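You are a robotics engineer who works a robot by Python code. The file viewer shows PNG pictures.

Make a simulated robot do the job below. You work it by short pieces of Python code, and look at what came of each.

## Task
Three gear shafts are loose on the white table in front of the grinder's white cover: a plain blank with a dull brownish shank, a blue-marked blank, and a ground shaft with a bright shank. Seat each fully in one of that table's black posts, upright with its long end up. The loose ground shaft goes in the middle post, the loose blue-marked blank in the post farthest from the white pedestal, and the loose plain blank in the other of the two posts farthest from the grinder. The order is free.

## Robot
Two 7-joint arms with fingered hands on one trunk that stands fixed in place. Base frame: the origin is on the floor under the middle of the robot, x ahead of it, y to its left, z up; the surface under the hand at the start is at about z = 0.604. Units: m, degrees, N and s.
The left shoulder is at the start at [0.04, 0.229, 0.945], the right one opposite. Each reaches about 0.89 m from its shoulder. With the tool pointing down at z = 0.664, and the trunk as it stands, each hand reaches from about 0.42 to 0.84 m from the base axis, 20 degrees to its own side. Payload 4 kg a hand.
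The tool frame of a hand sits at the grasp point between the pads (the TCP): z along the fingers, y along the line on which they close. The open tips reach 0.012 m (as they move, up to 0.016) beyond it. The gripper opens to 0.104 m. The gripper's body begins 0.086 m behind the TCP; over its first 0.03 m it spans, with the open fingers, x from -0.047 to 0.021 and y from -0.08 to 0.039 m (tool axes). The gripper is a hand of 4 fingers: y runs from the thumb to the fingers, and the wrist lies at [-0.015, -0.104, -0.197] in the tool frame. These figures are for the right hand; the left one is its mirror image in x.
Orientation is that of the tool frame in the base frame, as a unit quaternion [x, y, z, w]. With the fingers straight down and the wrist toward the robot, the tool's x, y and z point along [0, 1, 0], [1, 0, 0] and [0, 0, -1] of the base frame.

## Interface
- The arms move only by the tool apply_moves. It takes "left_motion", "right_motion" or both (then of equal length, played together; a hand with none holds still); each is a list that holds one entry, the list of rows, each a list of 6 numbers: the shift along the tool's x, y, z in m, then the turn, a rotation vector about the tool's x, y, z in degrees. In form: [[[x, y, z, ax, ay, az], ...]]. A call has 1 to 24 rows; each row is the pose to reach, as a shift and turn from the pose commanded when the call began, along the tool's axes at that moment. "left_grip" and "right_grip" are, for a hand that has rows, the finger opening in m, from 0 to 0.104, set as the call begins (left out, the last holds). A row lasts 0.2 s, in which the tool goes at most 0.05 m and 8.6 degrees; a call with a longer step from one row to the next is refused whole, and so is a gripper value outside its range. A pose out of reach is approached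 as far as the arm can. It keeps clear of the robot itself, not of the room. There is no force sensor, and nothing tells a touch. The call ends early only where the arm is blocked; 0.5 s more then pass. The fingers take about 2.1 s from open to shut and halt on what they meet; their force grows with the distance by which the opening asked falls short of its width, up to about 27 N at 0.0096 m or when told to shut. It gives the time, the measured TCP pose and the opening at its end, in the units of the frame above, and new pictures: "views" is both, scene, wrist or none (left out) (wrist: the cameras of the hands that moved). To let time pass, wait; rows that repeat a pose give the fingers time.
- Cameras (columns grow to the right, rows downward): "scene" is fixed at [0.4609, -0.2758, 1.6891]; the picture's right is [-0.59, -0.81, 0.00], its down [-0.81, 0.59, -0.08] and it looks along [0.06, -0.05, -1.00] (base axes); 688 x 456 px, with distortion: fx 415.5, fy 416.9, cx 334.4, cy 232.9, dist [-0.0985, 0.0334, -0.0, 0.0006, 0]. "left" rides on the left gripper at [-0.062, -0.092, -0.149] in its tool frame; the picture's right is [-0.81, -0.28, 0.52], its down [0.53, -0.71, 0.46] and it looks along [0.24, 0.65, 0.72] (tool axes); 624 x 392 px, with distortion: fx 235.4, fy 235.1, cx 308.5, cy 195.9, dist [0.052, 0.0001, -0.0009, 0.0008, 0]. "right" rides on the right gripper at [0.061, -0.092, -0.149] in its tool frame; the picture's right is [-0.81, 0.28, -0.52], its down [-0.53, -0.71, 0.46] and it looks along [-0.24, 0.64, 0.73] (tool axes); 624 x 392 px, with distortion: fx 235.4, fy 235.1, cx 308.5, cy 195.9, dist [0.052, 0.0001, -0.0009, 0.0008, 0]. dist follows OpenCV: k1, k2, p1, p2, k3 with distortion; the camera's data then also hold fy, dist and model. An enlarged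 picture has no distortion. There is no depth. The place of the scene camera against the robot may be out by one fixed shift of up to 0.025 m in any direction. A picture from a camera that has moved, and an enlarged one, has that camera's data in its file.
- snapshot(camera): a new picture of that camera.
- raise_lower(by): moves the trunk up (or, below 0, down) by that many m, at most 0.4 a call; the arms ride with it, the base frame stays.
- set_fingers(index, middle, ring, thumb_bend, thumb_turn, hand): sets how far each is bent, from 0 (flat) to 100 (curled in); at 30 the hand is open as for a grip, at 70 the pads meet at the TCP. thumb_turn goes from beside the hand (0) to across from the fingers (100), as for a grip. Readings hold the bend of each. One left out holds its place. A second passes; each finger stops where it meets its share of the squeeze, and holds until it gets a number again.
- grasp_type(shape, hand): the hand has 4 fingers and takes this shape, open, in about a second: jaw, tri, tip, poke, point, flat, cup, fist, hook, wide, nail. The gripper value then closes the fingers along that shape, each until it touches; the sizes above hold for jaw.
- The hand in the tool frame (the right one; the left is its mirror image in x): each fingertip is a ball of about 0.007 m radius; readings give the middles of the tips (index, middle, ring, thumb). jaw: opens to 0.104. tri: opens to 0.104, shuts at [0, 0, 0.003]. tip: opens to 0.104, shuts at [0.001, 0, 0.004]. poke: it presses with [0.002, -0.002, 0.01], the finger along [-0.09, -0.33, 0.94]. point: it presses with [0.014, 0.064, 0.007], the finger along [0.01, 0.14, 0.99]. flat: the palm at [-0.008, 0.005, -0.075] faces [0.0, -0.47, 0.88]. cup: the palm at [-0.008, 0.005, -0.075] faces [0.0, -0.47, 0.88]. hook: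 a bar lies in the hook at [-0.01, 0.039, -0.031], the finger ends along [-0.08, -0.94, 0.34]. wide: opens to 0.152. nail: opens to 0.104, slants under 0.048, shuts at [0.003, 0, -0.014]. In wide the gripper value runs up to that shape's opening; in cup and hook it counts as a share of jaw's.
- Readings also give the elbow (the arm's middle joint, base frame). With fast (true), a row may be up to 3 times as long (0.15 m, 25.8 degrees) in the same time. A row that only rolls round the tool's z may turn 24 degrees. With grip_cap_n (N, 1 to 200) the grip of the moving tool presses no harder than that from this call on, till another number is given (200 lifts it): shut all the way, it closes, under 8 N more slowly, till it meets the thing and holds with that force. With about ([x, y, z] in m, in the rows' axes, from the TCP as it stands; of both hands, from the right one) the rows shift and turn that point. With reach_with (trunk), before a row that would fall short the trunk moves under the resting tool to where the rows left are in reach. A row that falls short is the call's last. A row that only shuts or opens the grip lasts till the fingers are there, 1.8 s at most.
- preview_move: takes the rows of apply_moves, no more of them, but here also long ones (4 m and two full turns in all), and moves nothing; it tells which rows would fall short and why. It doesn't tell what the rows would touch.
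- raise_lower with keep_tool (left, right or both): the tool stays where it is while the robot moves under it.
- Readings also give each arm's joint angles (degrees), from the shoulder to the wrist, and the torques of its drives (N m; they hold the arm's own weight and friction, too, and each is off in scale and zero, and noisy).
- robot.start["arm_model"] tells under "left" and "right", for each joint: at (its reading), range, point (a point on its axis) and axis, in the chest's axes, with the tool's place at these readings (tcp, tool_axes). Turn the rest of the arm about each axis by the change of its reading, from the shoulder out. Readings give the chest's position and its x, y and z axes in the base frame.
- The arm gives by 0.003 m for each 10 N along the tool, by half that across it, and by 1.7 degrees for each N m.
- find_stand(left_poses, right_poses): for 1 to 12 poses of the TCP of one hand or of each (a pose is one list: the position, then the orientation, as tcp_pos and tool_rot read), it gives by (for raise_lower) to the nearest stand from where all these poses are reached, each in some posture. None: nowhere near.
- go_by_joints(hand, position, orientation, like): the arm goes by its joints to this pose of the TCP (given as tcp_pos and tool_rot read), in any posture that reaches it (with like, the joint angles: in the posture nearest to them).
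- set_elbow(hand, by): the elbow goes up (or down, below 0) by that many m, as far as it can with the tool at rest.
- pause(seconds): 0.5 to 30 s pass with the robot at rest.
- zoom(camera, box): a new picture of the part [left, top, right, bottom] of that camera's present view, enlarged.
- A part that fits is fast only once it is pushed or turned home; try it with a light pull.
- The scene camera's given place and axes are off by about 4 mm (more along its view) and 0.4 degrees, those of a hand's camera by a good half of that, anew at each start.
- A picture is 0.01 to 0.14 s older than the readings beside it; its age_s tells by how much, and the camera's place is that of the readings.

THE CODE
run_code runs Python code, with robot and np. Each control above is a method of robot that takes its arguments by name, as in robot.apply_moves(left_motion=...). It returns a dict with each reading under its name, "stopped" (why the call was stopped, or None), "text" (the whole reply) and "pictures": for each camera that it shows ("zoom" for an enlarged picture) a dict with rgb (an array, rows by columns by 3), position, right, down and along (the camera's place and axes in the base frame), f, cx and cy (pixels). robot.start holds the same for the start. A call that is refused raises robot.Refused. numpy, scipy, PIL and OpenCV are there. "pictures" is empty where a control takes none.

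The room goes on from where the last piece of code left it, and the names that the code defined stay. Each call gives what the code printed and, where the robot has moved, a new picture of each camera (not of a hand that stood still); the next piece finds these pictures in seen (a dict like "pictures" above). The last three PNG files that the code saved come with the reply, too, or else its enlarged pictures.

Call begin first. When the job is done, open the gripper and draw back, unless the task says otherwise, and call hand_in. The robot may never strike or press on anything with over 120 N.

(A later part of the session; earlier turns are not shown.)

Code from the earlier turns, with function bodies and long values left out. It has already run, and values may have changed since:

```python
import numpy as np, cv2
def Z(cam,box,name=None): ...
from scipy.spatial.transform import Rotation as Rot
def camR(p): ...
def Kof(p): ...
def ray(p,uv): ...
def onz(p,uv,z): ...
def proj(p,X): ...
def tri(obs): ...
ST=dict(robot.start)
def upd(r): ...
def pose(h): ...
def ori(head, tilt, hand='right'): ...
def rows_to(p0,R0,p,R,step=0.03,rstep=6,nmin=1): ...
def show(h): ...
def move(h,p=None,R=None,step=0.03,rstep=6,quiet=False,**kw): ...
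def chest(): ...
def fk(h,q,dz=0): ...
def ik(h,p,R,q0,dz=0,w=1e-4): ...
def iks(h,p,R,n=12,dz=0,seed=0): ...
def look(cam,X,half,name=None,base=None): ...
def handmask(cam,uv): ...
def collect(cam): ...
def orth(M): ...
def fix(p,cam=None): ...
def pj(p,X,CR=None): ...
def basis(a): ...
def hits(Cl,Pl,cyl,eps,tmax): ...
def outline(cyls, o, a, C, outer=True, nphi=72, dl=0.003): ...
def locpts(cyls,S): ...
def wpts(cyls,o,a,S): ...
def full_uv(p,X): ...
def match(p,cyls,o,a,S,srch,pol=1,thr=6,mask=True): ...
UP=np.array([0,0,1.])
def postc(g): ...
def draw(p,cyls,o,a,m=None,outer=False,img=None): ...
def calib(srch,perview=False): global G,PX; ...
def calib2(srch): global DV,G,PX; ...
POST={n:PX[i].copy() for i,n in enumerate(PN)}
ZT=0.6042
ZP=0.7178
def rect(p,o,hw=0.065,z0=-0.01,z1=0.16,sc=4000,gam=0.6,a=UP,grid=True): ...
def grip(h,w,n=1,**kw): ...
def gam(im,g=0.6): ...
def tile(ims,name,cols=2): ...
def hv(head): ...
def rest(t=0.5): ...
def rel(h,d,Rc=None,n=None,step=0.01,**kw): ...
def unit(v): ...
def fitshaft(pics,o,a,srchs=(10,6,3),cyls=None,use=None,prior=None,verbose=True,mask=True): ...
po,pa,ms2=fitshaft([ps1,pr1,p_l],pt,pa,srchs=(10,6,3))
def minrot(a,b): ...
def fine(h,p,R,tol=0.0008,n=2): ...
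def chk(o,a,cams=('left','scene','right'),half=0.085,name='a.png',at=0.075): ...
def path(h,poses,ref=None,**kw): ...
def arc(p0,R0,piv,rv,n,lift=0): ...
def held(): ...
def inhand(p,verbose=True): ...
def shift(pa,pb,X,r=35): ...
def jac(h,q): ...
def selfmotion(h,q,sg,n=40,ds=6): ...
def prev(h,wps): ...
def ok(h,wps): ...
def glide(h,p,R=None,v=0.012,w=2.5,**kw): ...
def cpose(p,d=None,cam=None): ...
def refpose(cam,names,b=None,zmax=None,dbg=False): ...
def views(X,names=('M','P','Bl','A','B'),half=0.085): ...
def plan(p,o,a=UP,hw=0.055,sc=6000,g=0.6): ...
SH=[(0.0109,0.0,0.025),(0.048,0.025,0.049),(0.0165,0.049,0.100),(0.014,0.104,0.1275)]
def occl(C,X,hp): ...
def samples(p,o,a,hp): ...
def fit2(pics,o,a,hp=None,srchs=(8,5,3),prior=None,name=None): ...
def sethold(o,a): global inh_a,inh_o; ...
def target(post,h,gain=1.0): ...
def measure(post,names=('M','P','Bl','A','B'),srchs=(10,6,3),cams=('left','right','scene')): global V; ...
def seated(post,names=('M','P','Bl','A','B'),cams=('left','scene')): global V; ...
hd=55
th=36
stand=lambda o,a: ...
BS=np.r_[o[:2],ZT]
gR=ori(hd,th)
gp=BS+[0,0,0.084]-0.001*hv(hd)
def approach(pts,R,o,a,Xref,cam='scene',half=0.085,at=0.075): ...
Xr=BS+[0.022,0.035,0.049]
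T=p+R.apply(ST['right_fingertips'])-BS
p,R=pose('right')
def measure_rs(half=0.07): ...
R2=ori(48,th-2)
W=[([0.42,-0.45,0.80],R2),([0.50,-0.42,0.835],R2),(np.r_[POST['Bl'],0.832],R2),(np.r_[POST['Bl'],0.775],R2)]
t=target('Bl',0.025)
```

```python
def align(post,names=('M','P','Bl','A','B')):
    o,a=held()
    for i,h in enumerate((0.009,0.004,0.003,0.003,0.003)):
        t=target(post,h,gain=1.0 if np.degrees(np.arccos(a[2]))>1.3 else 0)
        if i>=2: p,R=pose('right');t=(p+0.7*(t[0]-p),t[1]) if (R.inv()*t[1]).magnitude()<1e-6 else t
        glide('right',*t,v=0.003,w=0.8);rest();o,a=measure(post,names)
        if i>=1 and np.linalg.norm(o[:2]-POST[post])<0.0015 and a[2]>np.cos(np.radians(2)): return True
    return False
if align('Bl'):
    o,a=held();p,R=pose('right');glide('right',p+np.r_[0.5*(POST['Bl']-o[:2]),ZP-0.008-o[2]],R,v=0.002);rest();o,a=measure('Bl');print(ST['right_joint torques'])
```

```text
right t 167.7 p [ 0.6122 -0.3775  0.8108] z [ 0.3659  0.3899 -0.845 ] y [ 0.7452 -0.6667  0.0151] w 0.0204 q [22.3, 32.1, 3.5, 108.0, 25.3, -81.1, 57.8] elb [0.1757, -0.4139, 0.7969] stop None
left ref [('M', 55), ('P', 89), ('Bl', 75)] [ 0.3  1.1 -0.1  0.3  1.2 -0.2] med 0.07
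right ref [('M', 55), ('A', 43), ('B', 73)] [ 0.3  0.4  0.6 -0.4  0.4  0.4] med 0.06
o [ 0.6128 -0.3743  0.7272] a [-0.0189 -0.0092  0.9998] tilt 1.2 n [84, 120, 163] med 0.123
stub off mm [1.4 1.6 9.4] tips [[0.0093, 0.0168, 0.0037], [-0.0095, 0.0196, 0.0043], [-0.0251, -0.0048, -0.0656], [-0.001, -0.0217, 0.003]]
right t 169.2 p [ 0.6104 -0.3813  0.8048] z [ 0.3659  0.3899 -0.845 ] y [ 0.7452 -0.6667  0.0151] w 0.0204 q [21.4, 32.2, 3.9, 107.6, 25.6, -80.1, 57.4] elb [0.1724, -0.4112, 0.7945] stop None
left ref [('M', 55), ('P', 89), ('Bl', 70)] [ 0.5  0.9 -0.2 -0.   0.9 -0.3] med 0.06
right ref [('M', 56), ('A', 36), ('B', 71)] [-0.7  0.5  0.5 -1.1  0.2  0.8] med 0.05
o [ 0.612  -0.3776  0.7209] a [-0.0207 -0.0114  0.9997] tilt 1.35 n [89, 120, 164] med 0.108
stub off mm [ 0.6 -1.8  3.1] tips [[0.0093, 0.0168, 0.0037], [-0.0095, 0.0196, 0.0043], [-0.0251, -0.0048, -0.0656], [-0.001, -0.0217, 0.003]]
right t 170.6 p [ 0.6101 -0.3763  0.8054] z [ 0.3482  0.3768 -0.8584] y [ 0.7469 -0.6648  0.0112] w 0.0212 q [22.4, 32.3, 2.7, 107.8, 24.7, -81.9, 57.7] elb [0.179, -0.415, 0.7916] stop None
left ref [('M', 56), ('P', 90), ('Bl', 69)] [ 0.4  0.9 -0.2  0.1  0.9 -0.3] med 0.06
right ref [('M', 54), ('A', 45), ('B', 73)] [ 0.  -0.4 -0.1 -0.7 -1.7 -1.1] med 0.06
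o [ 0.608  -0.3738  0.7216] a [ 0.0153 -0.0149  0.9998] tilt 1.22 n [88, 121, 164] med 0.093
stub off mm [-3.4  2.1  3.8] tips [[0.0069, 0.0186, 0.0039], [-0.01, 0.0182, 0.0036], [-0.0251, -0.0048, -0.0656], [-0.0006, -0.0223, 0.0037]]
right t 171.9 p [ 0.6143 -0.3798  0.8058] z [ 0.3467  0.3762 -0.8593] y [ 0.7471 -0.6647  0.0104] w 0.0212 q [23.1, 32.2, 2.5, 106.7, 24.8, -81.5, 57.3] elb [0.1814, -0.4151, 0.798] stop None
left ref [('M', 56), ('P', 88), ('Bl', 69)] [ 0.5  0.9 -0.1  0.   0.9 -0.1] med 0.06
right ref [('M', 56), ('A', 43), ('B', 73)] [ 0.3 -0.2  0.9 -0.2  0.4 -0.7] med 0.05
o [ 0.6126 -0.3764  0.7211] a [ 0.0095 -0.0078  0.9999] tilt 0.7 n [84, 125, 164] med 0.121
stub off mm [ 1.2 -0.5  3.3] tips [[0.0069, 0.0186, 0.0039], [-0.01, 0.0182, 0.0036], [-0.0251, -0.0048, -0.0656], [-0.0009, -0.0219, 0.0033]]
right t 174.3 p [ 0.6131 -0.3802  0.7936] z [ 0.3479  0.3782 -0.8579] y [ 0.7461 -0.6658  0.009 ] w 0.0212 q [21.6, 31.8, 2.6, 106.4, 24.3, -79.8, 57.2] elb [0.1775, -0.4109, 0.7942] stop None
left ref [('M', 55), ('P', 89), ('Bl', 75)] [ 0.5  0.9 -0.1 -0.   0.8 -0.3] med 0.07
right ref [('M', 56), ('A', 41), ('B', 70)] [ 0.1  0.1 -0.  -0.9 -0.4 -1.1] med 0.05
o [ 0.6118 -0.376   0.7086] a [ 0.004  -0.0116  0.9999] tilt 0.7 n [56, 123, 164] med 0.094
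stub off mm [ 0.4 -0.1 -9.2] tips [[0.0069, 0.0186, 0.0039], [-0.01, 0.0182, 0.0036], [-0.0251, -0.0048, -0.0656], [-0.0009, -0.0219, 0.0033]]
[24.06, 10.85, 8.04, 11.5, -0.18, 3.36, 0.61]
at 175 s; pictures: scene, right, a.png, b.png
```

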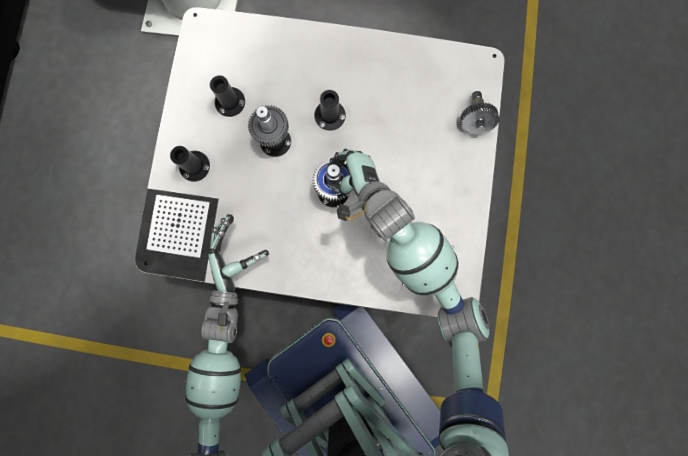

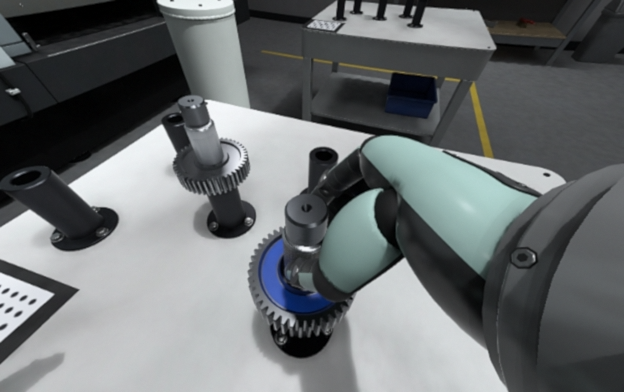

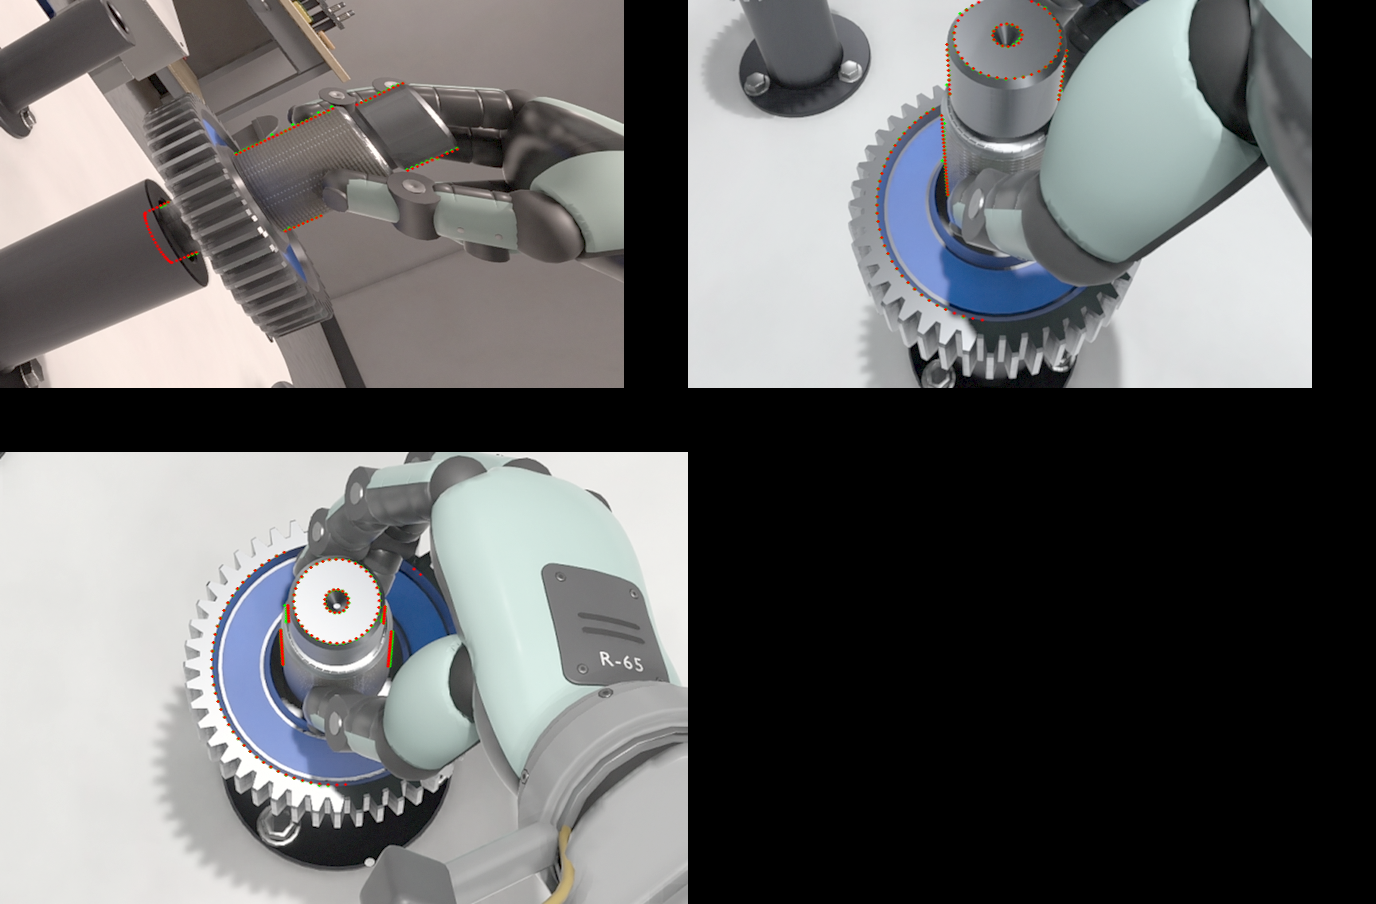

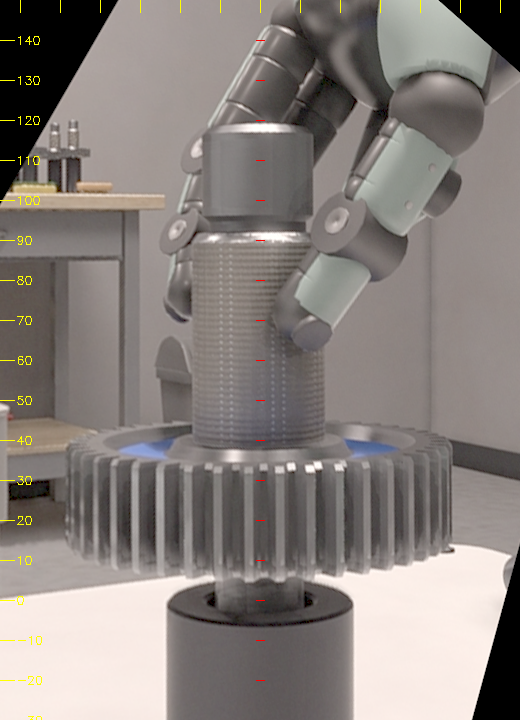

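```python
p,R=pose('right');glide('right',p+[0,0,ZP-0.028-o[2]],R,v=0.0018);rest();o,a=measure('Bl');print(ST['right_joint torques'])
```

```text
right t 178.0 p [ 0.6133 -0.3783  0.7786] z [ 0.35    0.3734 -0.8591] y [ 0.7462 -0.6655  0.0147] w 0.0202 q [20.1, 31.2, 2.6, 105.4, 23.5, -77.4, 56.8] elb [0.1706, -0.4103, 0.7906] stop None
left ref [('M', 54), ('P', 90), ('Bl', 51)] [-0.6  1.3 -0.8 -0.8 -0.9  1.1] med 0.05
right ref [('M', 57), ('A', 25), ('B', 68)] [-0.2  1.3  0.2 -1.6  0.1  0.9] med 0.05
o [ 0.6124 -0.3763  0.6947] a [-0.0045  0.0009  1.    ] tilt 0.26 n [53, 119, 164] med 0.116
stub off mm [  1.   -0.4 -23.1] tips [[0.0085, 0.018, 0.0032], [-0.0093, 0.0198, 0.0044], [-0.0251, -0.0048, -0.0656], [-0.0004, -0.0223, 0.0037]]
[18.51, 9.44, 5.37, 8.46, 0.17, 1.98, 0.38]
at 179 s; pictures: scene, right, a.png, b.png
```

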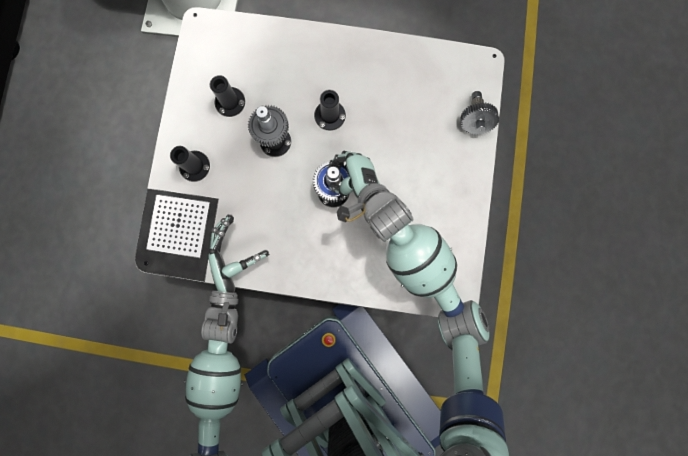

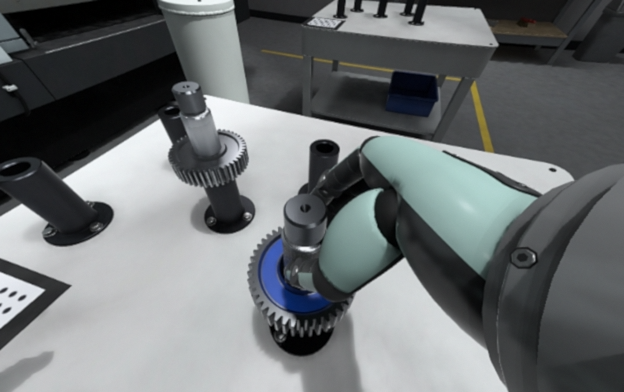

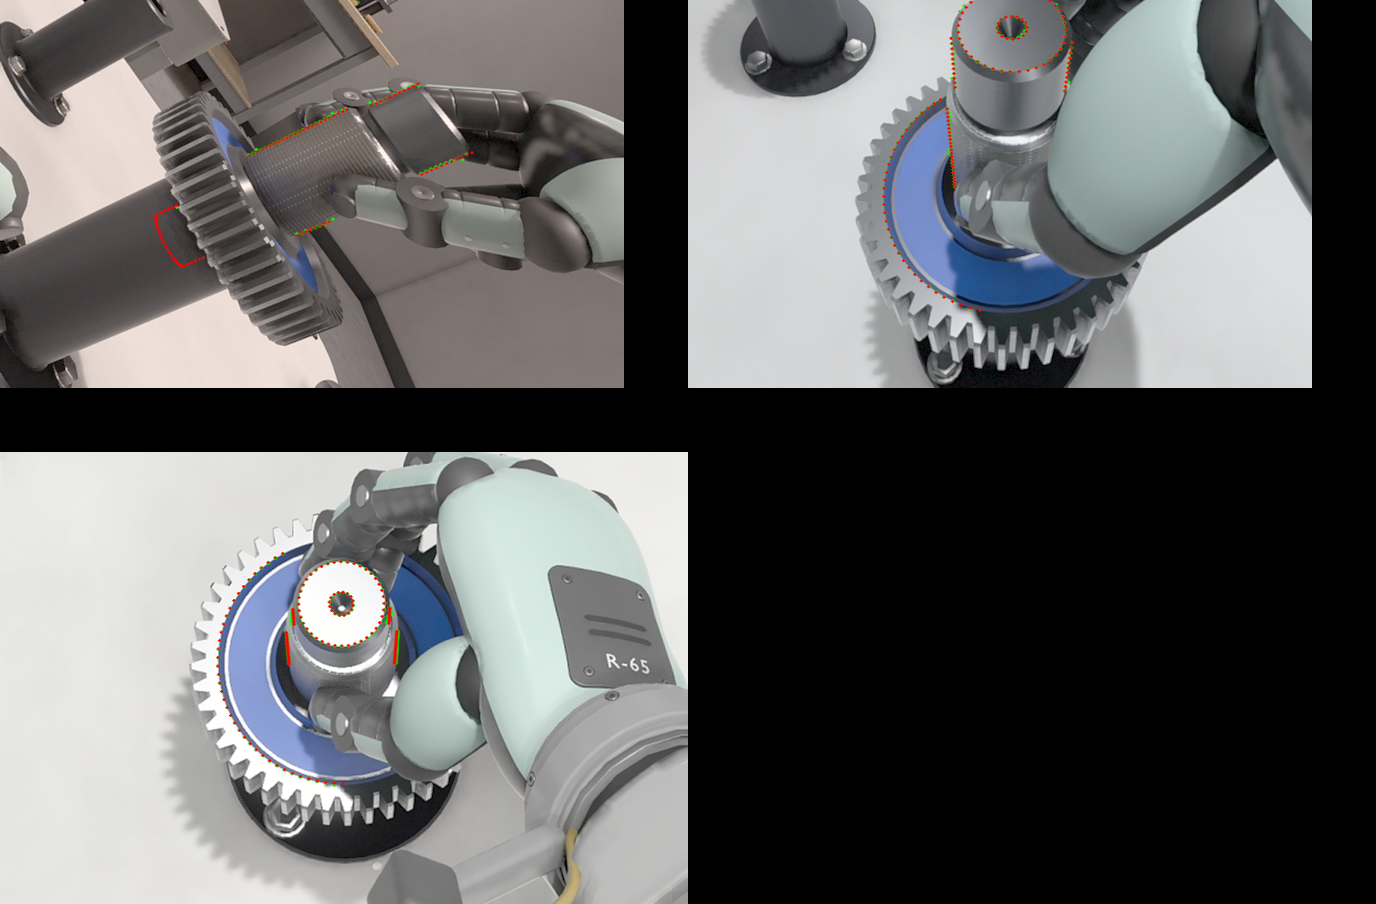

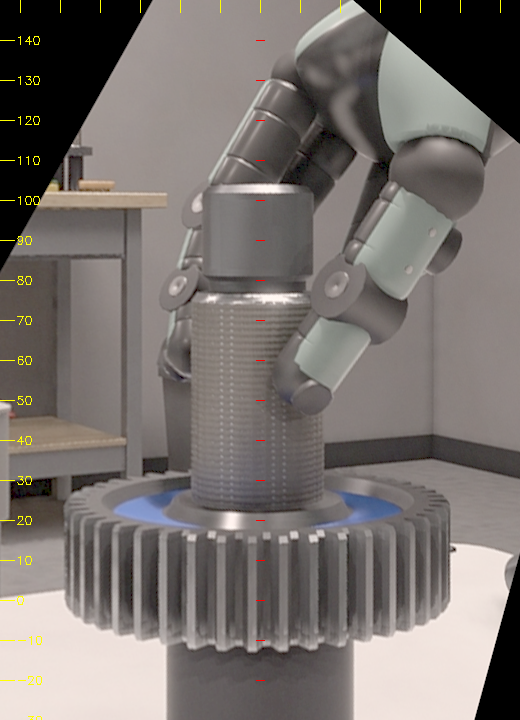

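```python
grip('right',0.045);grip('right',0.08);rest()
p,R=pose('right');glide('right',p+[0,0,0.10],R,v=0.012)
move('right',[0.48,-0.56,0.89],ori(35,30));rest()
seated('Bl')
```

```text
right w 0.0454 bend [53.0, 53.0, 95.0, 52.0, 100.0] tips [[0.0079, 0.0294, 0.004], [-0.0083, 0.0301, 0.0038], [-0.0242, -0.0072, -0.0558], [0.0002, -0.0309, 0.0029]] None
right w 0.0807 bend [39.0, 39.0, 95.0, 39.0, 99.0] tips [[0.0087, 0.0469, 0.004], [-0.0093, 0.0475, 0.0034], [-0.0242, -0.0072, -0.0558], [-0.0004, -0.0482, 0.0029]] None
right t 185.4 p [ 0.6137 -0.3773  0.8765] z [ 0.3496  0.3749 -0.8586] y [ 0.7454 -0.6665  0.0125] w 0.0804 q [31.5, 33.6, 2.4, 108.4, 27.0, -91.1, 57.7] elb [0.2153, -0.4213, 0.825] stop None
right t 187.6 p [ 0.4808 -0.5607  0.889 ] z [ 0.4079  0.287  -0.8667] y [ 0.5747 -0.8184 -0.0005] w 0.0804 q [10.5, 44.2, 35.1, 113.1, 37.9, -94.7, 51.4] elb [0.1068, -0.4816, 0.8217] stop None
left ref [('M', 56), ('P', 86), ('Bl', 50)] [-0.3  0.   0.2 -0.3  1.7  1.4] med 0.05
right ref [('M', 65), ('P', 96), ('Bl', 42), ('A', 36)] [ 0.5  1.1 -0.1  1.4  0.  -0.5] med 0.06
o [ 0.6126 -0.3767  0.6927] a [-0.0023  0.0021  1.    ] tilt 0.18 n [70, 216] med 0.153
Bl stub off mm [  1.2  -0.8 -25.1]
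at 188 s; pictures: scene, right, a.png, b.png
```

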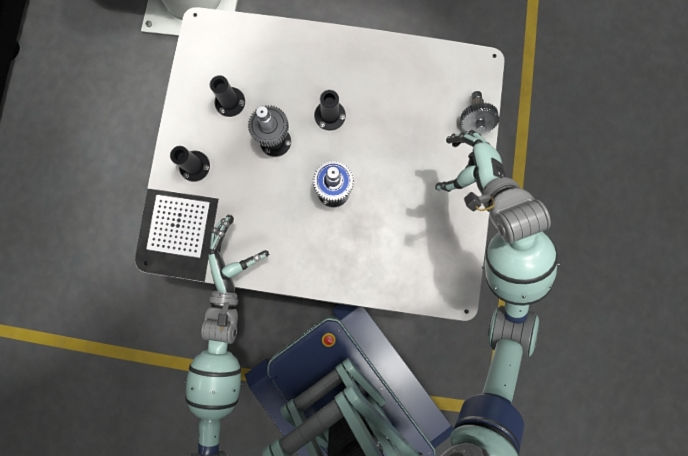

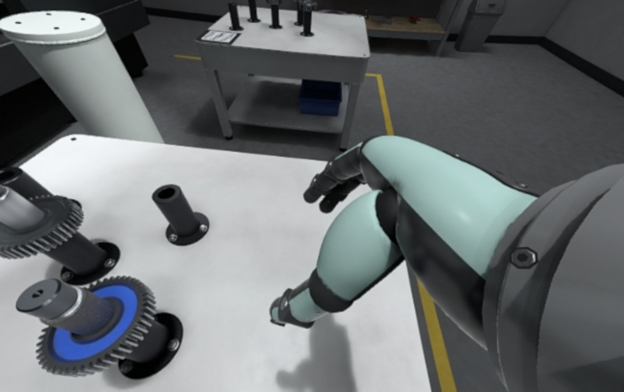

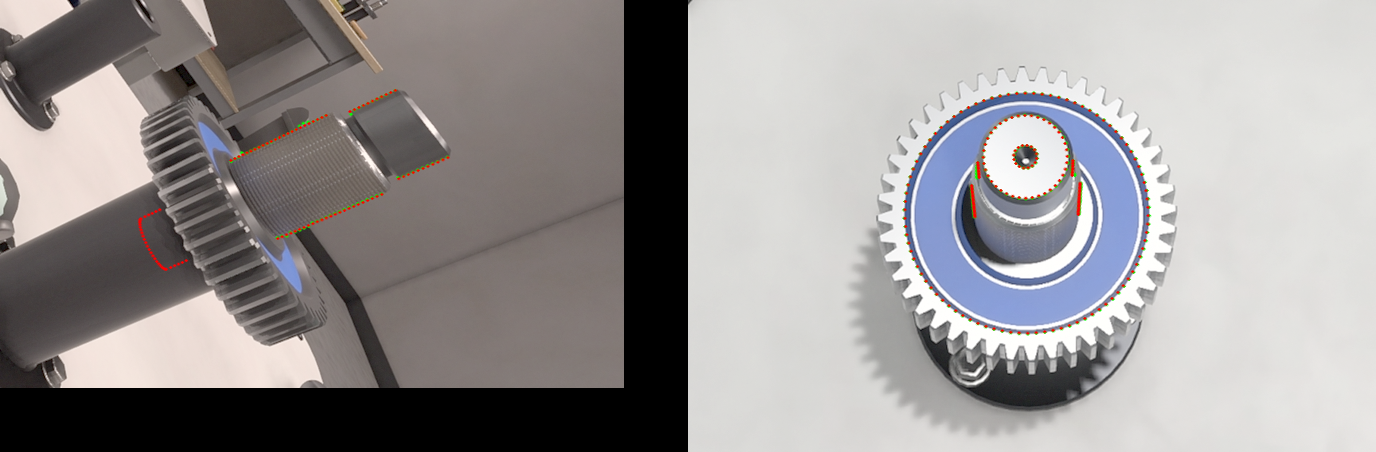

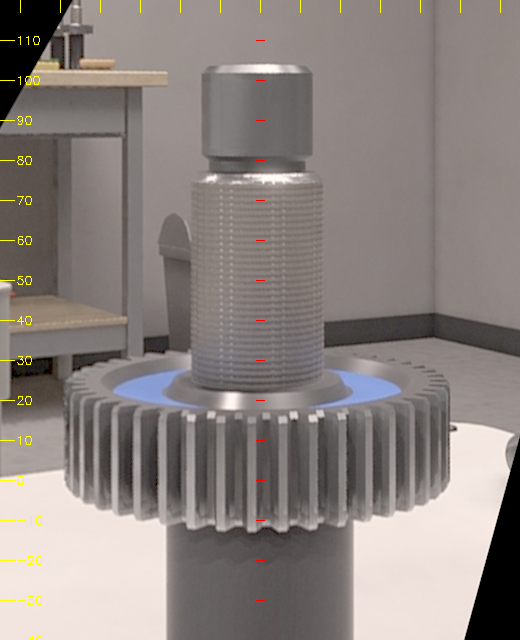

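```python
def pin(head,rho):
    d=hv(head);r=np.radians(rho);y=np.cos(r)*d+np.sin(r)*UP;z=np.sin(r)*d-np.cos(r)*UP
    return Rot.from_matrix(np.array([np.cross(y,z),y,z]).T)
r=upd(robot.raise_lower(by=-0.11,keep_tool='both'));show('right');show('left');print(ST['chest position'])
ph=np.degrees(np.arctan2(pa[1],pa[0]));D=hv(ph)
def P2(d,h): return np.r_[po[:2],ZT]+d*D+h*UP
for d in(0.017,0.03,0.045,0.057):
    for rho in(-8,-4,0,4,8):
        print(d,rho,ok('right',[(P2(d-0.05,0.17),pin(ph,rho)),(P2(d,0.125),pin(ph,rho)),(P2(d,0.073),pin(ph,rho))])[:90])
```

```text
right t 190.5 p [ 0.481  -0.5607  0.8894] z [ 0.4056  0.2883 -0.8674] y [ 0.5752 -0.818  -0.0029] w 0.0804 q [26.4, 55.2, 28.2, 109.7, 44.2, -105.3, 56.1] elb [0.1483, -0.5202, 0.791] stop None
left t 190.5 p [ 0.6281 -0.1385  0.7382] z [ 0.1739 -0.9807 -0.089 ] y [0.9847 0.1743 0.0028] w 0.1039 q [32.1, 3.4, -38.7, 87.2, 27.0, -23.4, 82.7] elb [0.2403, 0.2323, 0.6665] stop None
[0.0121, -0.0003, 0.9437]
0.017 -8 OK
0.017 -4 OK
0.017 0 OK
0.017 4 OK
0.017 8 OK
0.03 -8  row 2, 3 (row 2: the arm is stretched; short by 0.007 m and 0.0 degrees; no clear posture
0.03 -4 OK
0.03 0 OK
0.03 4 OK
0.03 8 OK
0.045 -8  row 2, 3 (row 2: the arm is stretched; short by 0.026 m and 0.0 degrees; no clear posture
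0.045 -4  row 2, 3 (row 2: the arm is stretched; short by 0.008 m and 0.0 degrees; no clear posture
0.045 0 OK
0.045 4 OK
0.045 8 OK
0.057 -8  row 2, 3 (row 2: the arm is stretched; short by 0.042 m and 0.0 degrees; no clear posture
0.057 -4  row 2, 3 (row 2: the arm is stretched; short by 0.023 m and 0.0 degrees; no clear posture
0.057 0  row 2, 3 (row 2: the arm is stretched; short by 0.005 m and 0.0 degrees; no clear posture
0.057 4 OK
0.057 8 OK
at 190 s; pictures: scene
```

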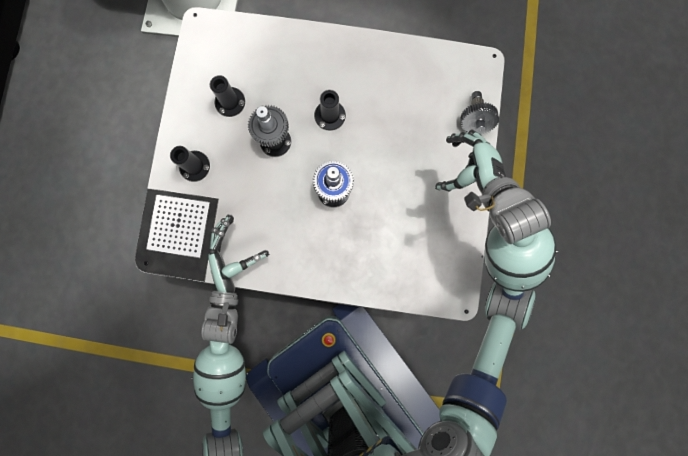

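```python
L2=([0.53,-0.17,0.745],ori(-108,85,'left'));print(ok('left',[L2]));move('left',*L2)
ps1=look('scene',po+0.055*pa+[0.005,-0.012,0],0.085)
grip('right',0.095)
Rp=pin(ph,0)
move('right',P2(-0.03,0.19),Rp);move('right',P2(0.022,0.135),Rp,step=0.015);fine('right',P2(0.022,0.135),Rp,tol=0.0015,n=1)
ps=chk(po,pa,at=0.05,half=0.09)
tile([gam(draw(p,SH,po,pa)) for p in ps+[ps1]],'a.png')
```

```text
OK
left t 192.8 p [ 0.5314 -0.1708  0.7415] z [-0.3143 -0.9454 -0.086 ] y [ 0.949  -0.3154 -0.0007] w 0.1039 q [74.0, 20.9, -100.6, 88.2, 73.2, 12.7, 88.0] elb [0.3607, 0.3232, 0.8456] stop None
right w 0.0952 bend [33.0, 34.0, 95.0, 33.0, 98.0] tips [[0.0089, 0.0533, 0.004], [-0.0083, 0.054, 0.0039], [-0.0242, -0.0072, -0.0558], [-0.0001, -0.0553, 0.0025]] None
right t 196.4 p [ 0.4851 -0.7506  0.7935] z [ 0.0002  0.0045 -1.    ] y [ 0.736  -0.677  -0.0029] w 0.0954 q [35.7, 69.2, 3.6, 68.5, 44.9, -82.7, 16.3] elb [0.1363, -0.5516, 0.8593] stop None
right t 198.0 p [ 0.5248 -0.7836  0.7369] z [-0.001  -0.0026 -1.    ] y [ 0.739  -0.6737  0.001 ] w 0.0954 q [50.1, 61.7, -5.6, 48.7, 38.2, -71.9, 7.2] elb [0.1869, -0.5318, 0.8568] stop None
fine err mm [-0.3  2.2  0.4] deg 0.26 tq [14.34, 13.52, 4.25, 5.16, 0.06, 0.72, 0.17]
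at 200 s; pictures: scene, right, left, a.png
```

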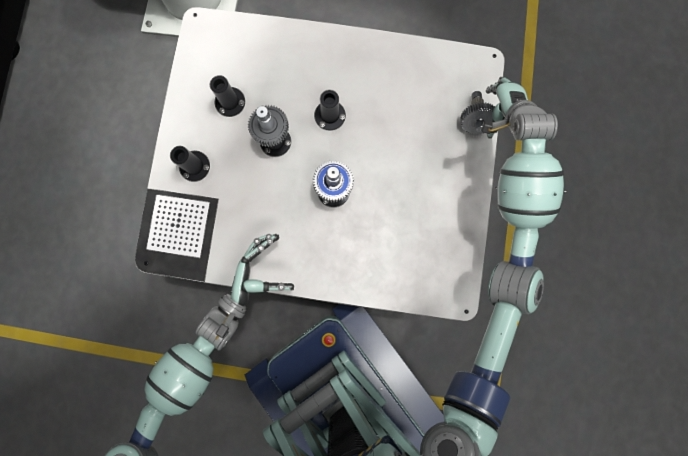

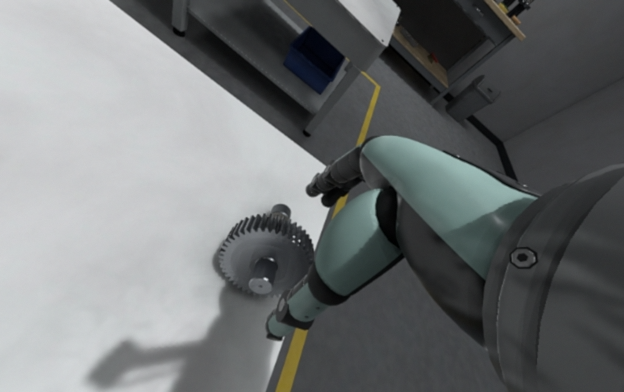

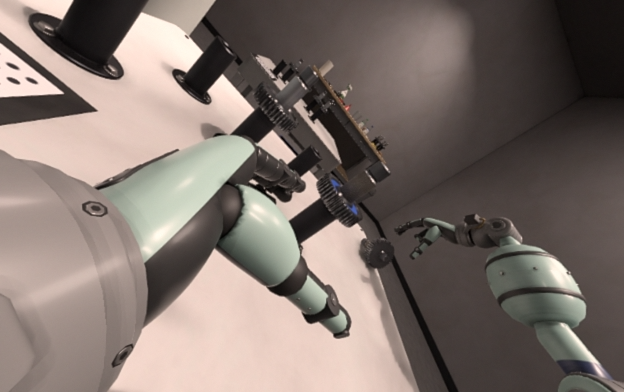

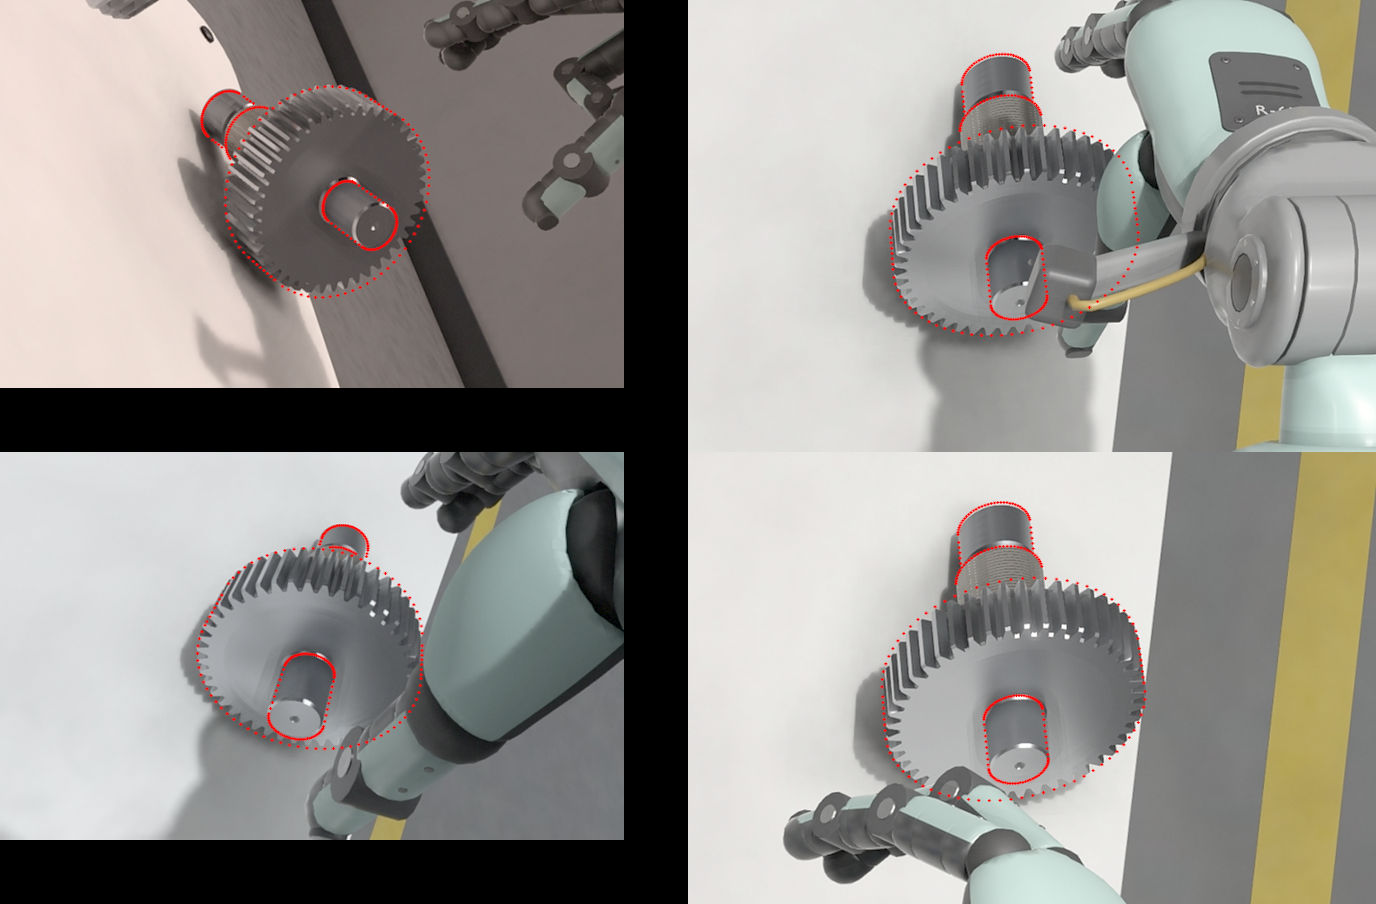

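```python
p,R=pose('right')
for nm,uv,x in(('ringPIP',(570,72),-0.019),('ringDIP',(598,98),-0.018),('thumbDIP',(571,160),0.008),('idxtip',(437,33),0.009)):
    o_,v_=ray(fix(ps[0]),uv);o_=R.inv().apply(o_-p);v_=R.inv().apply(v_);print(nm,o_+v_*(x-o_[0])/v_[0])
Xr=po+0.025*pa+0.04*np.cross(UP,D)
okk=approach([P2(0.023,h) for h in(0.115,0.098,0.086)],Rp,po,pa,Xr,at=0.05,half=0.09)
rest();ps=chk(po,pa,at=0.045,half=0.075)
def rel2(X): X=np.atleast_2d(X)-np.r_[po[:2],ZT];return np.c_[X@D,X@np.cross(UP,D),X[:,2]]
p,R=pose('right');print(rel2(p+R.apply(ST['right_fingertips'])))
```

```text
ringPIP [-0.019   0.0193 -0.0346]
ringDIP [-0.018  -0.0032 -0.0386]
thumbDIP [ 0.008  -0.0501 -0.0175]
idxtip [0.009  0.055  0.0051]
right t 201.0 p [ 0.5231 -0.7869  0.7196] z [-0.0016  0.0037 -1.    ] y [ 0.739  -0.6737 -0.0037] w 0.0954 q [48.7, 61.1, -5.0, 47.2, 38.8, -69.8, 6.5] elb [0.188, -0.525, 0.8525] stop None
   part shift px [0. 0.] 1.0 tq [14.44, 13.31, 3.51, 6.07, -0.12, 0.69, 0.25]
right t 202.9 p [ 0.5249 -0.7846  0.7037] z [-0.0016  0.0037 -1.    ] y [ 0.739  -0.6737 -0.0037] w 0.0954 q [46.7, 60.5, -4.6, 46.9, 39.0, -68.0, 6.8] elb [0.1859, -0.5288, 0.8439] stop None
   part shift px [0. 0.] 1.0 tq [15.19, 14.25, 3.53, 5.21, 0.03, 0.64, 0.12]
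right t 204.2 p [ 0.5242 -0.7862  0.6907] z [ 0.0034 -0.0028 -1.    ] y [ 0.7408 -0.6718  0.0045] w 0.0954 q [44.8, 60.2, -4.0, 46.8, 39.3, -66.1, 6.9] elb [0.1847, -0.5295, 0.8376] stop None
   part shift px [0. 0.] 1.0 tq [14.4, 13.59, 3.92, 5.0, -0.06, 0.7, 0.2]
[[ 0.0769  0.0087  0.0825]
 [ 0.0777 -0.0085  0.0826]
 [ 0.0162 -0.0246  0.1421]
 [-0.0317 -0.0006  0.0836]]
at 205 s; pictures: scene, right, a.png
```

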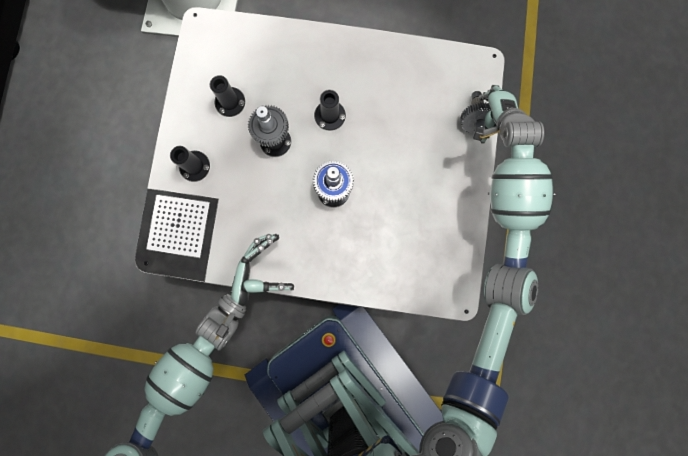

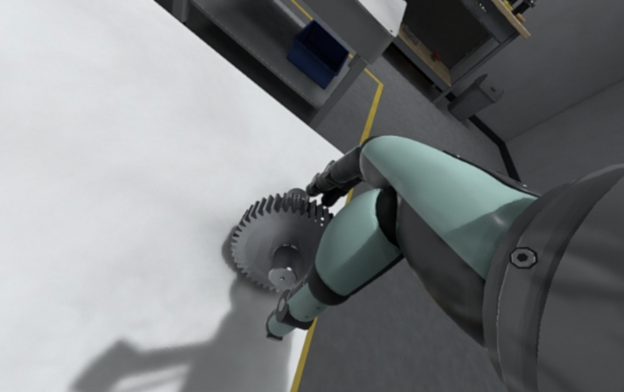

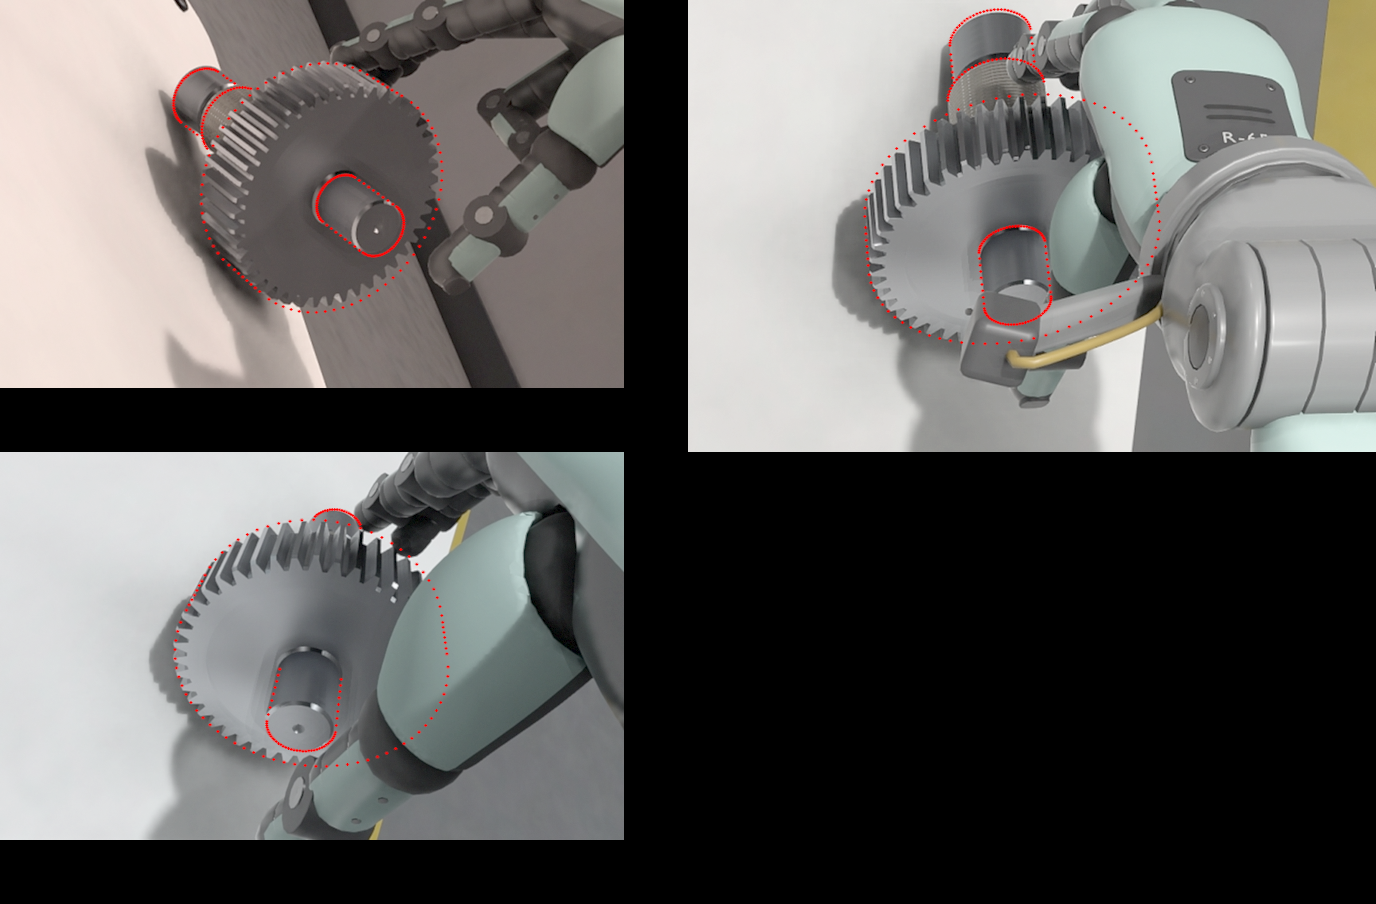

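```python
def fing(**kw):
    r=upd(robot.set_fingers(hand='right',**kw));p,R=pose('right');print(ST['right_bend'],rel2(p+R.apply(ST['right_fingertips']))[[0,1,3]].round(4).tolist());return r
def rotpart(o,a,piv,ang):
    Q=Rot.from_rotvec(np.cross(D,UP)*np.radians(ang));return piv+Q.apply(o-piv),Q.apply(a)
u0=unit(UP-pa*pa[2]);pivA=po+0.049*pa-0.048*u0
glide('right',P2(0.023,0.077),Rp,v=0.003);rest()
fing(index=41,middle=41)
glide('right',P2(0.014,0.079),Rp,v=0.002);rest()
fing(index=46,middle=46)
o,a=rotpart(po,pa,pivA,10);ps=chk(o,a,at=0.045,half=0.075)
```

```text
right t 205.9 p [ 0.5243 -0.7863  0.6803] z [ 0.0034 -0.0028 -1.    ] y [ 0.7408 -0.6718  0.0045] w 0.0954 q [43.6, 59.9, -3.7, 46.6, 39.4, -65.2, 7.0] elb [0.1824, -0.5263, 0.835] stop None
[40.0, 40.0, 95.0, 33.0, 98.0] [[0.0701, 0.0063, 0.0716], [0.0685, -0.0117, 0.0714], [-0.0313, -0.0009, 0.0731]]
right t 209.8 p [ 0.517  -0.7794  0.6855] z [-0.0026  0.001  -1.    ] y [ 0.7408 -0.6718 -0.0026] w 0.0848 q [40.1, 61.1, -2.2, 50.8, 40.4, -67.0, 9.0] elb [0.1715, -0.5302, 0.8312] stop None
[45.0, 40.0, 95.0, 33.0, 98.0] [[0.0531, 0.0054, 0.0754], [0.0599, -0.0119, 0.0757], [-0.042, -0.0007, 0.0775]]
at 212 s; pictures: scene, right, a.png
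```

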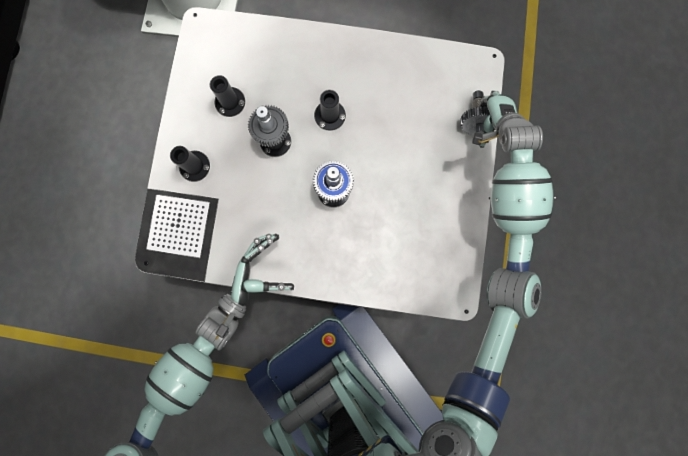

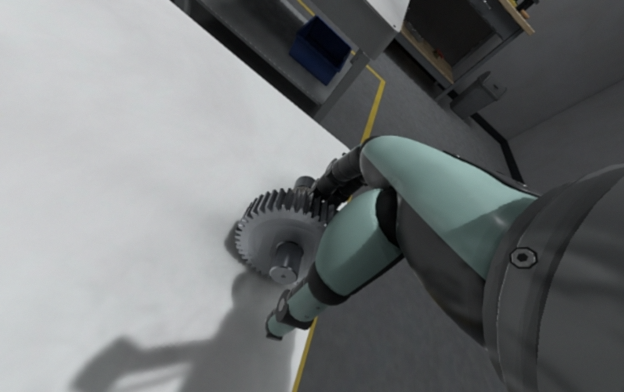

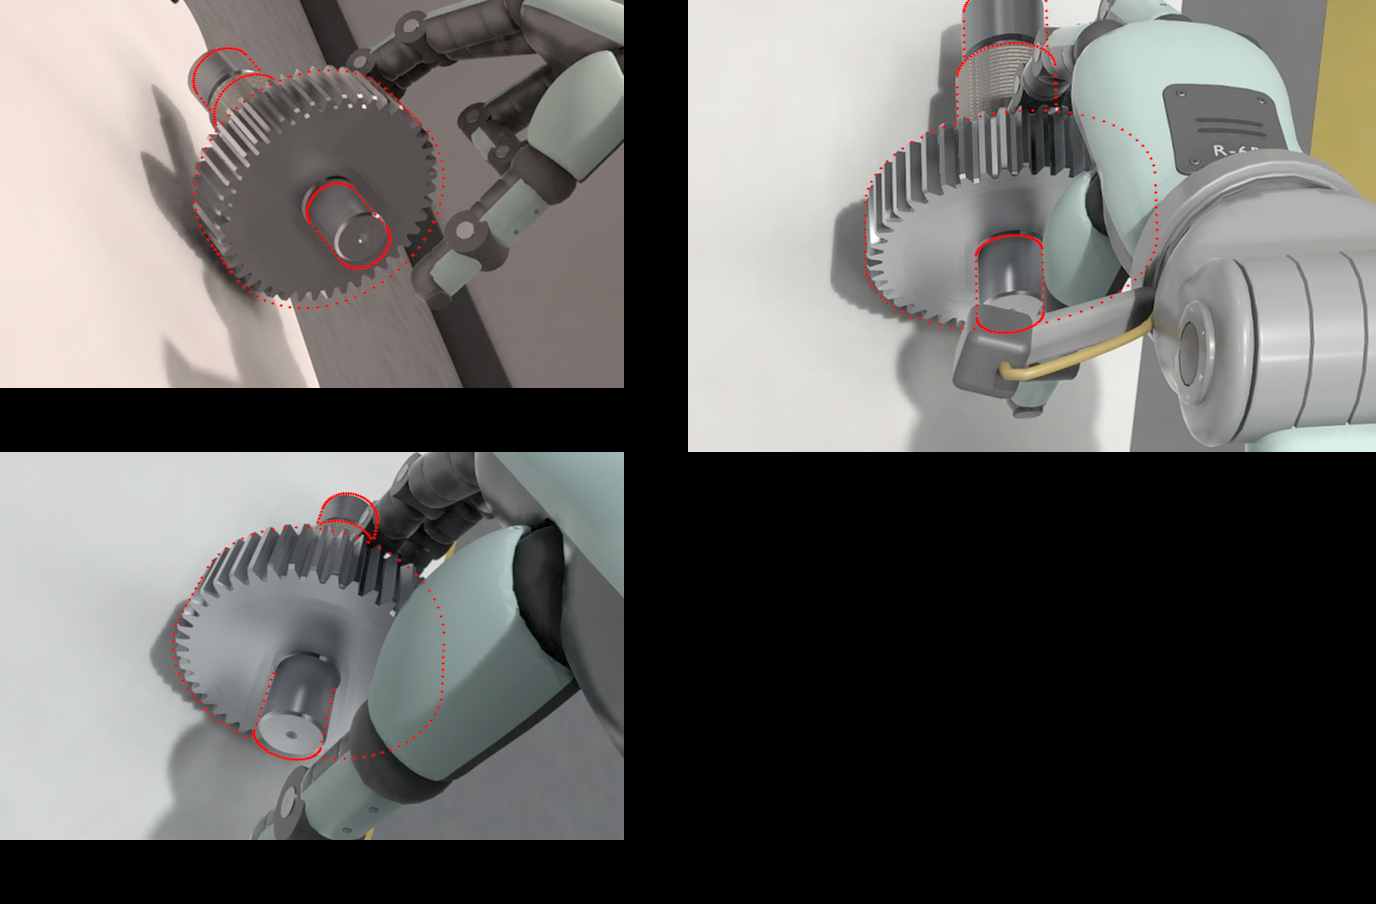

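```python
fing(index=50,middle=51);rest();print(ST['right_bend'])
fing(index=55,middle=55);rest();print(ST['right_bend'],ST['right_fingertips'])
o,a=rotpart(po,pa,pivA,19);ps=chk(o,a,at=0.045,half=0.075)
```

```text
[50.0, 50.0, 95.0, 33.0, 98.0] [[0.0459, 0.0053, 0.0763], [0.0464, -0.0124, 0.0766], [-0.041, -0.0011, 0.0774]]
[50.0, 53.0, 95.0, 33.0, 98.0]
[55.0, 54.0, 95.0, 33.0, 98.0] [[0.0401, 0.0048, 0.0758], [0.042, -0.0121, 0.0755], [-0.041, -0.0011, 0.0767]]
[55.0, 55.0, 95.0, 33.0, 98.0] [[0.0057, 0.0262, 0.0036], [-0.011, 0.0255, 0.0042], [-0.0242, -0.0072, -0.0558], [-0.0005, -0.0549, 0.003]]
at 215 s; pictures: scene, right, a.png
```

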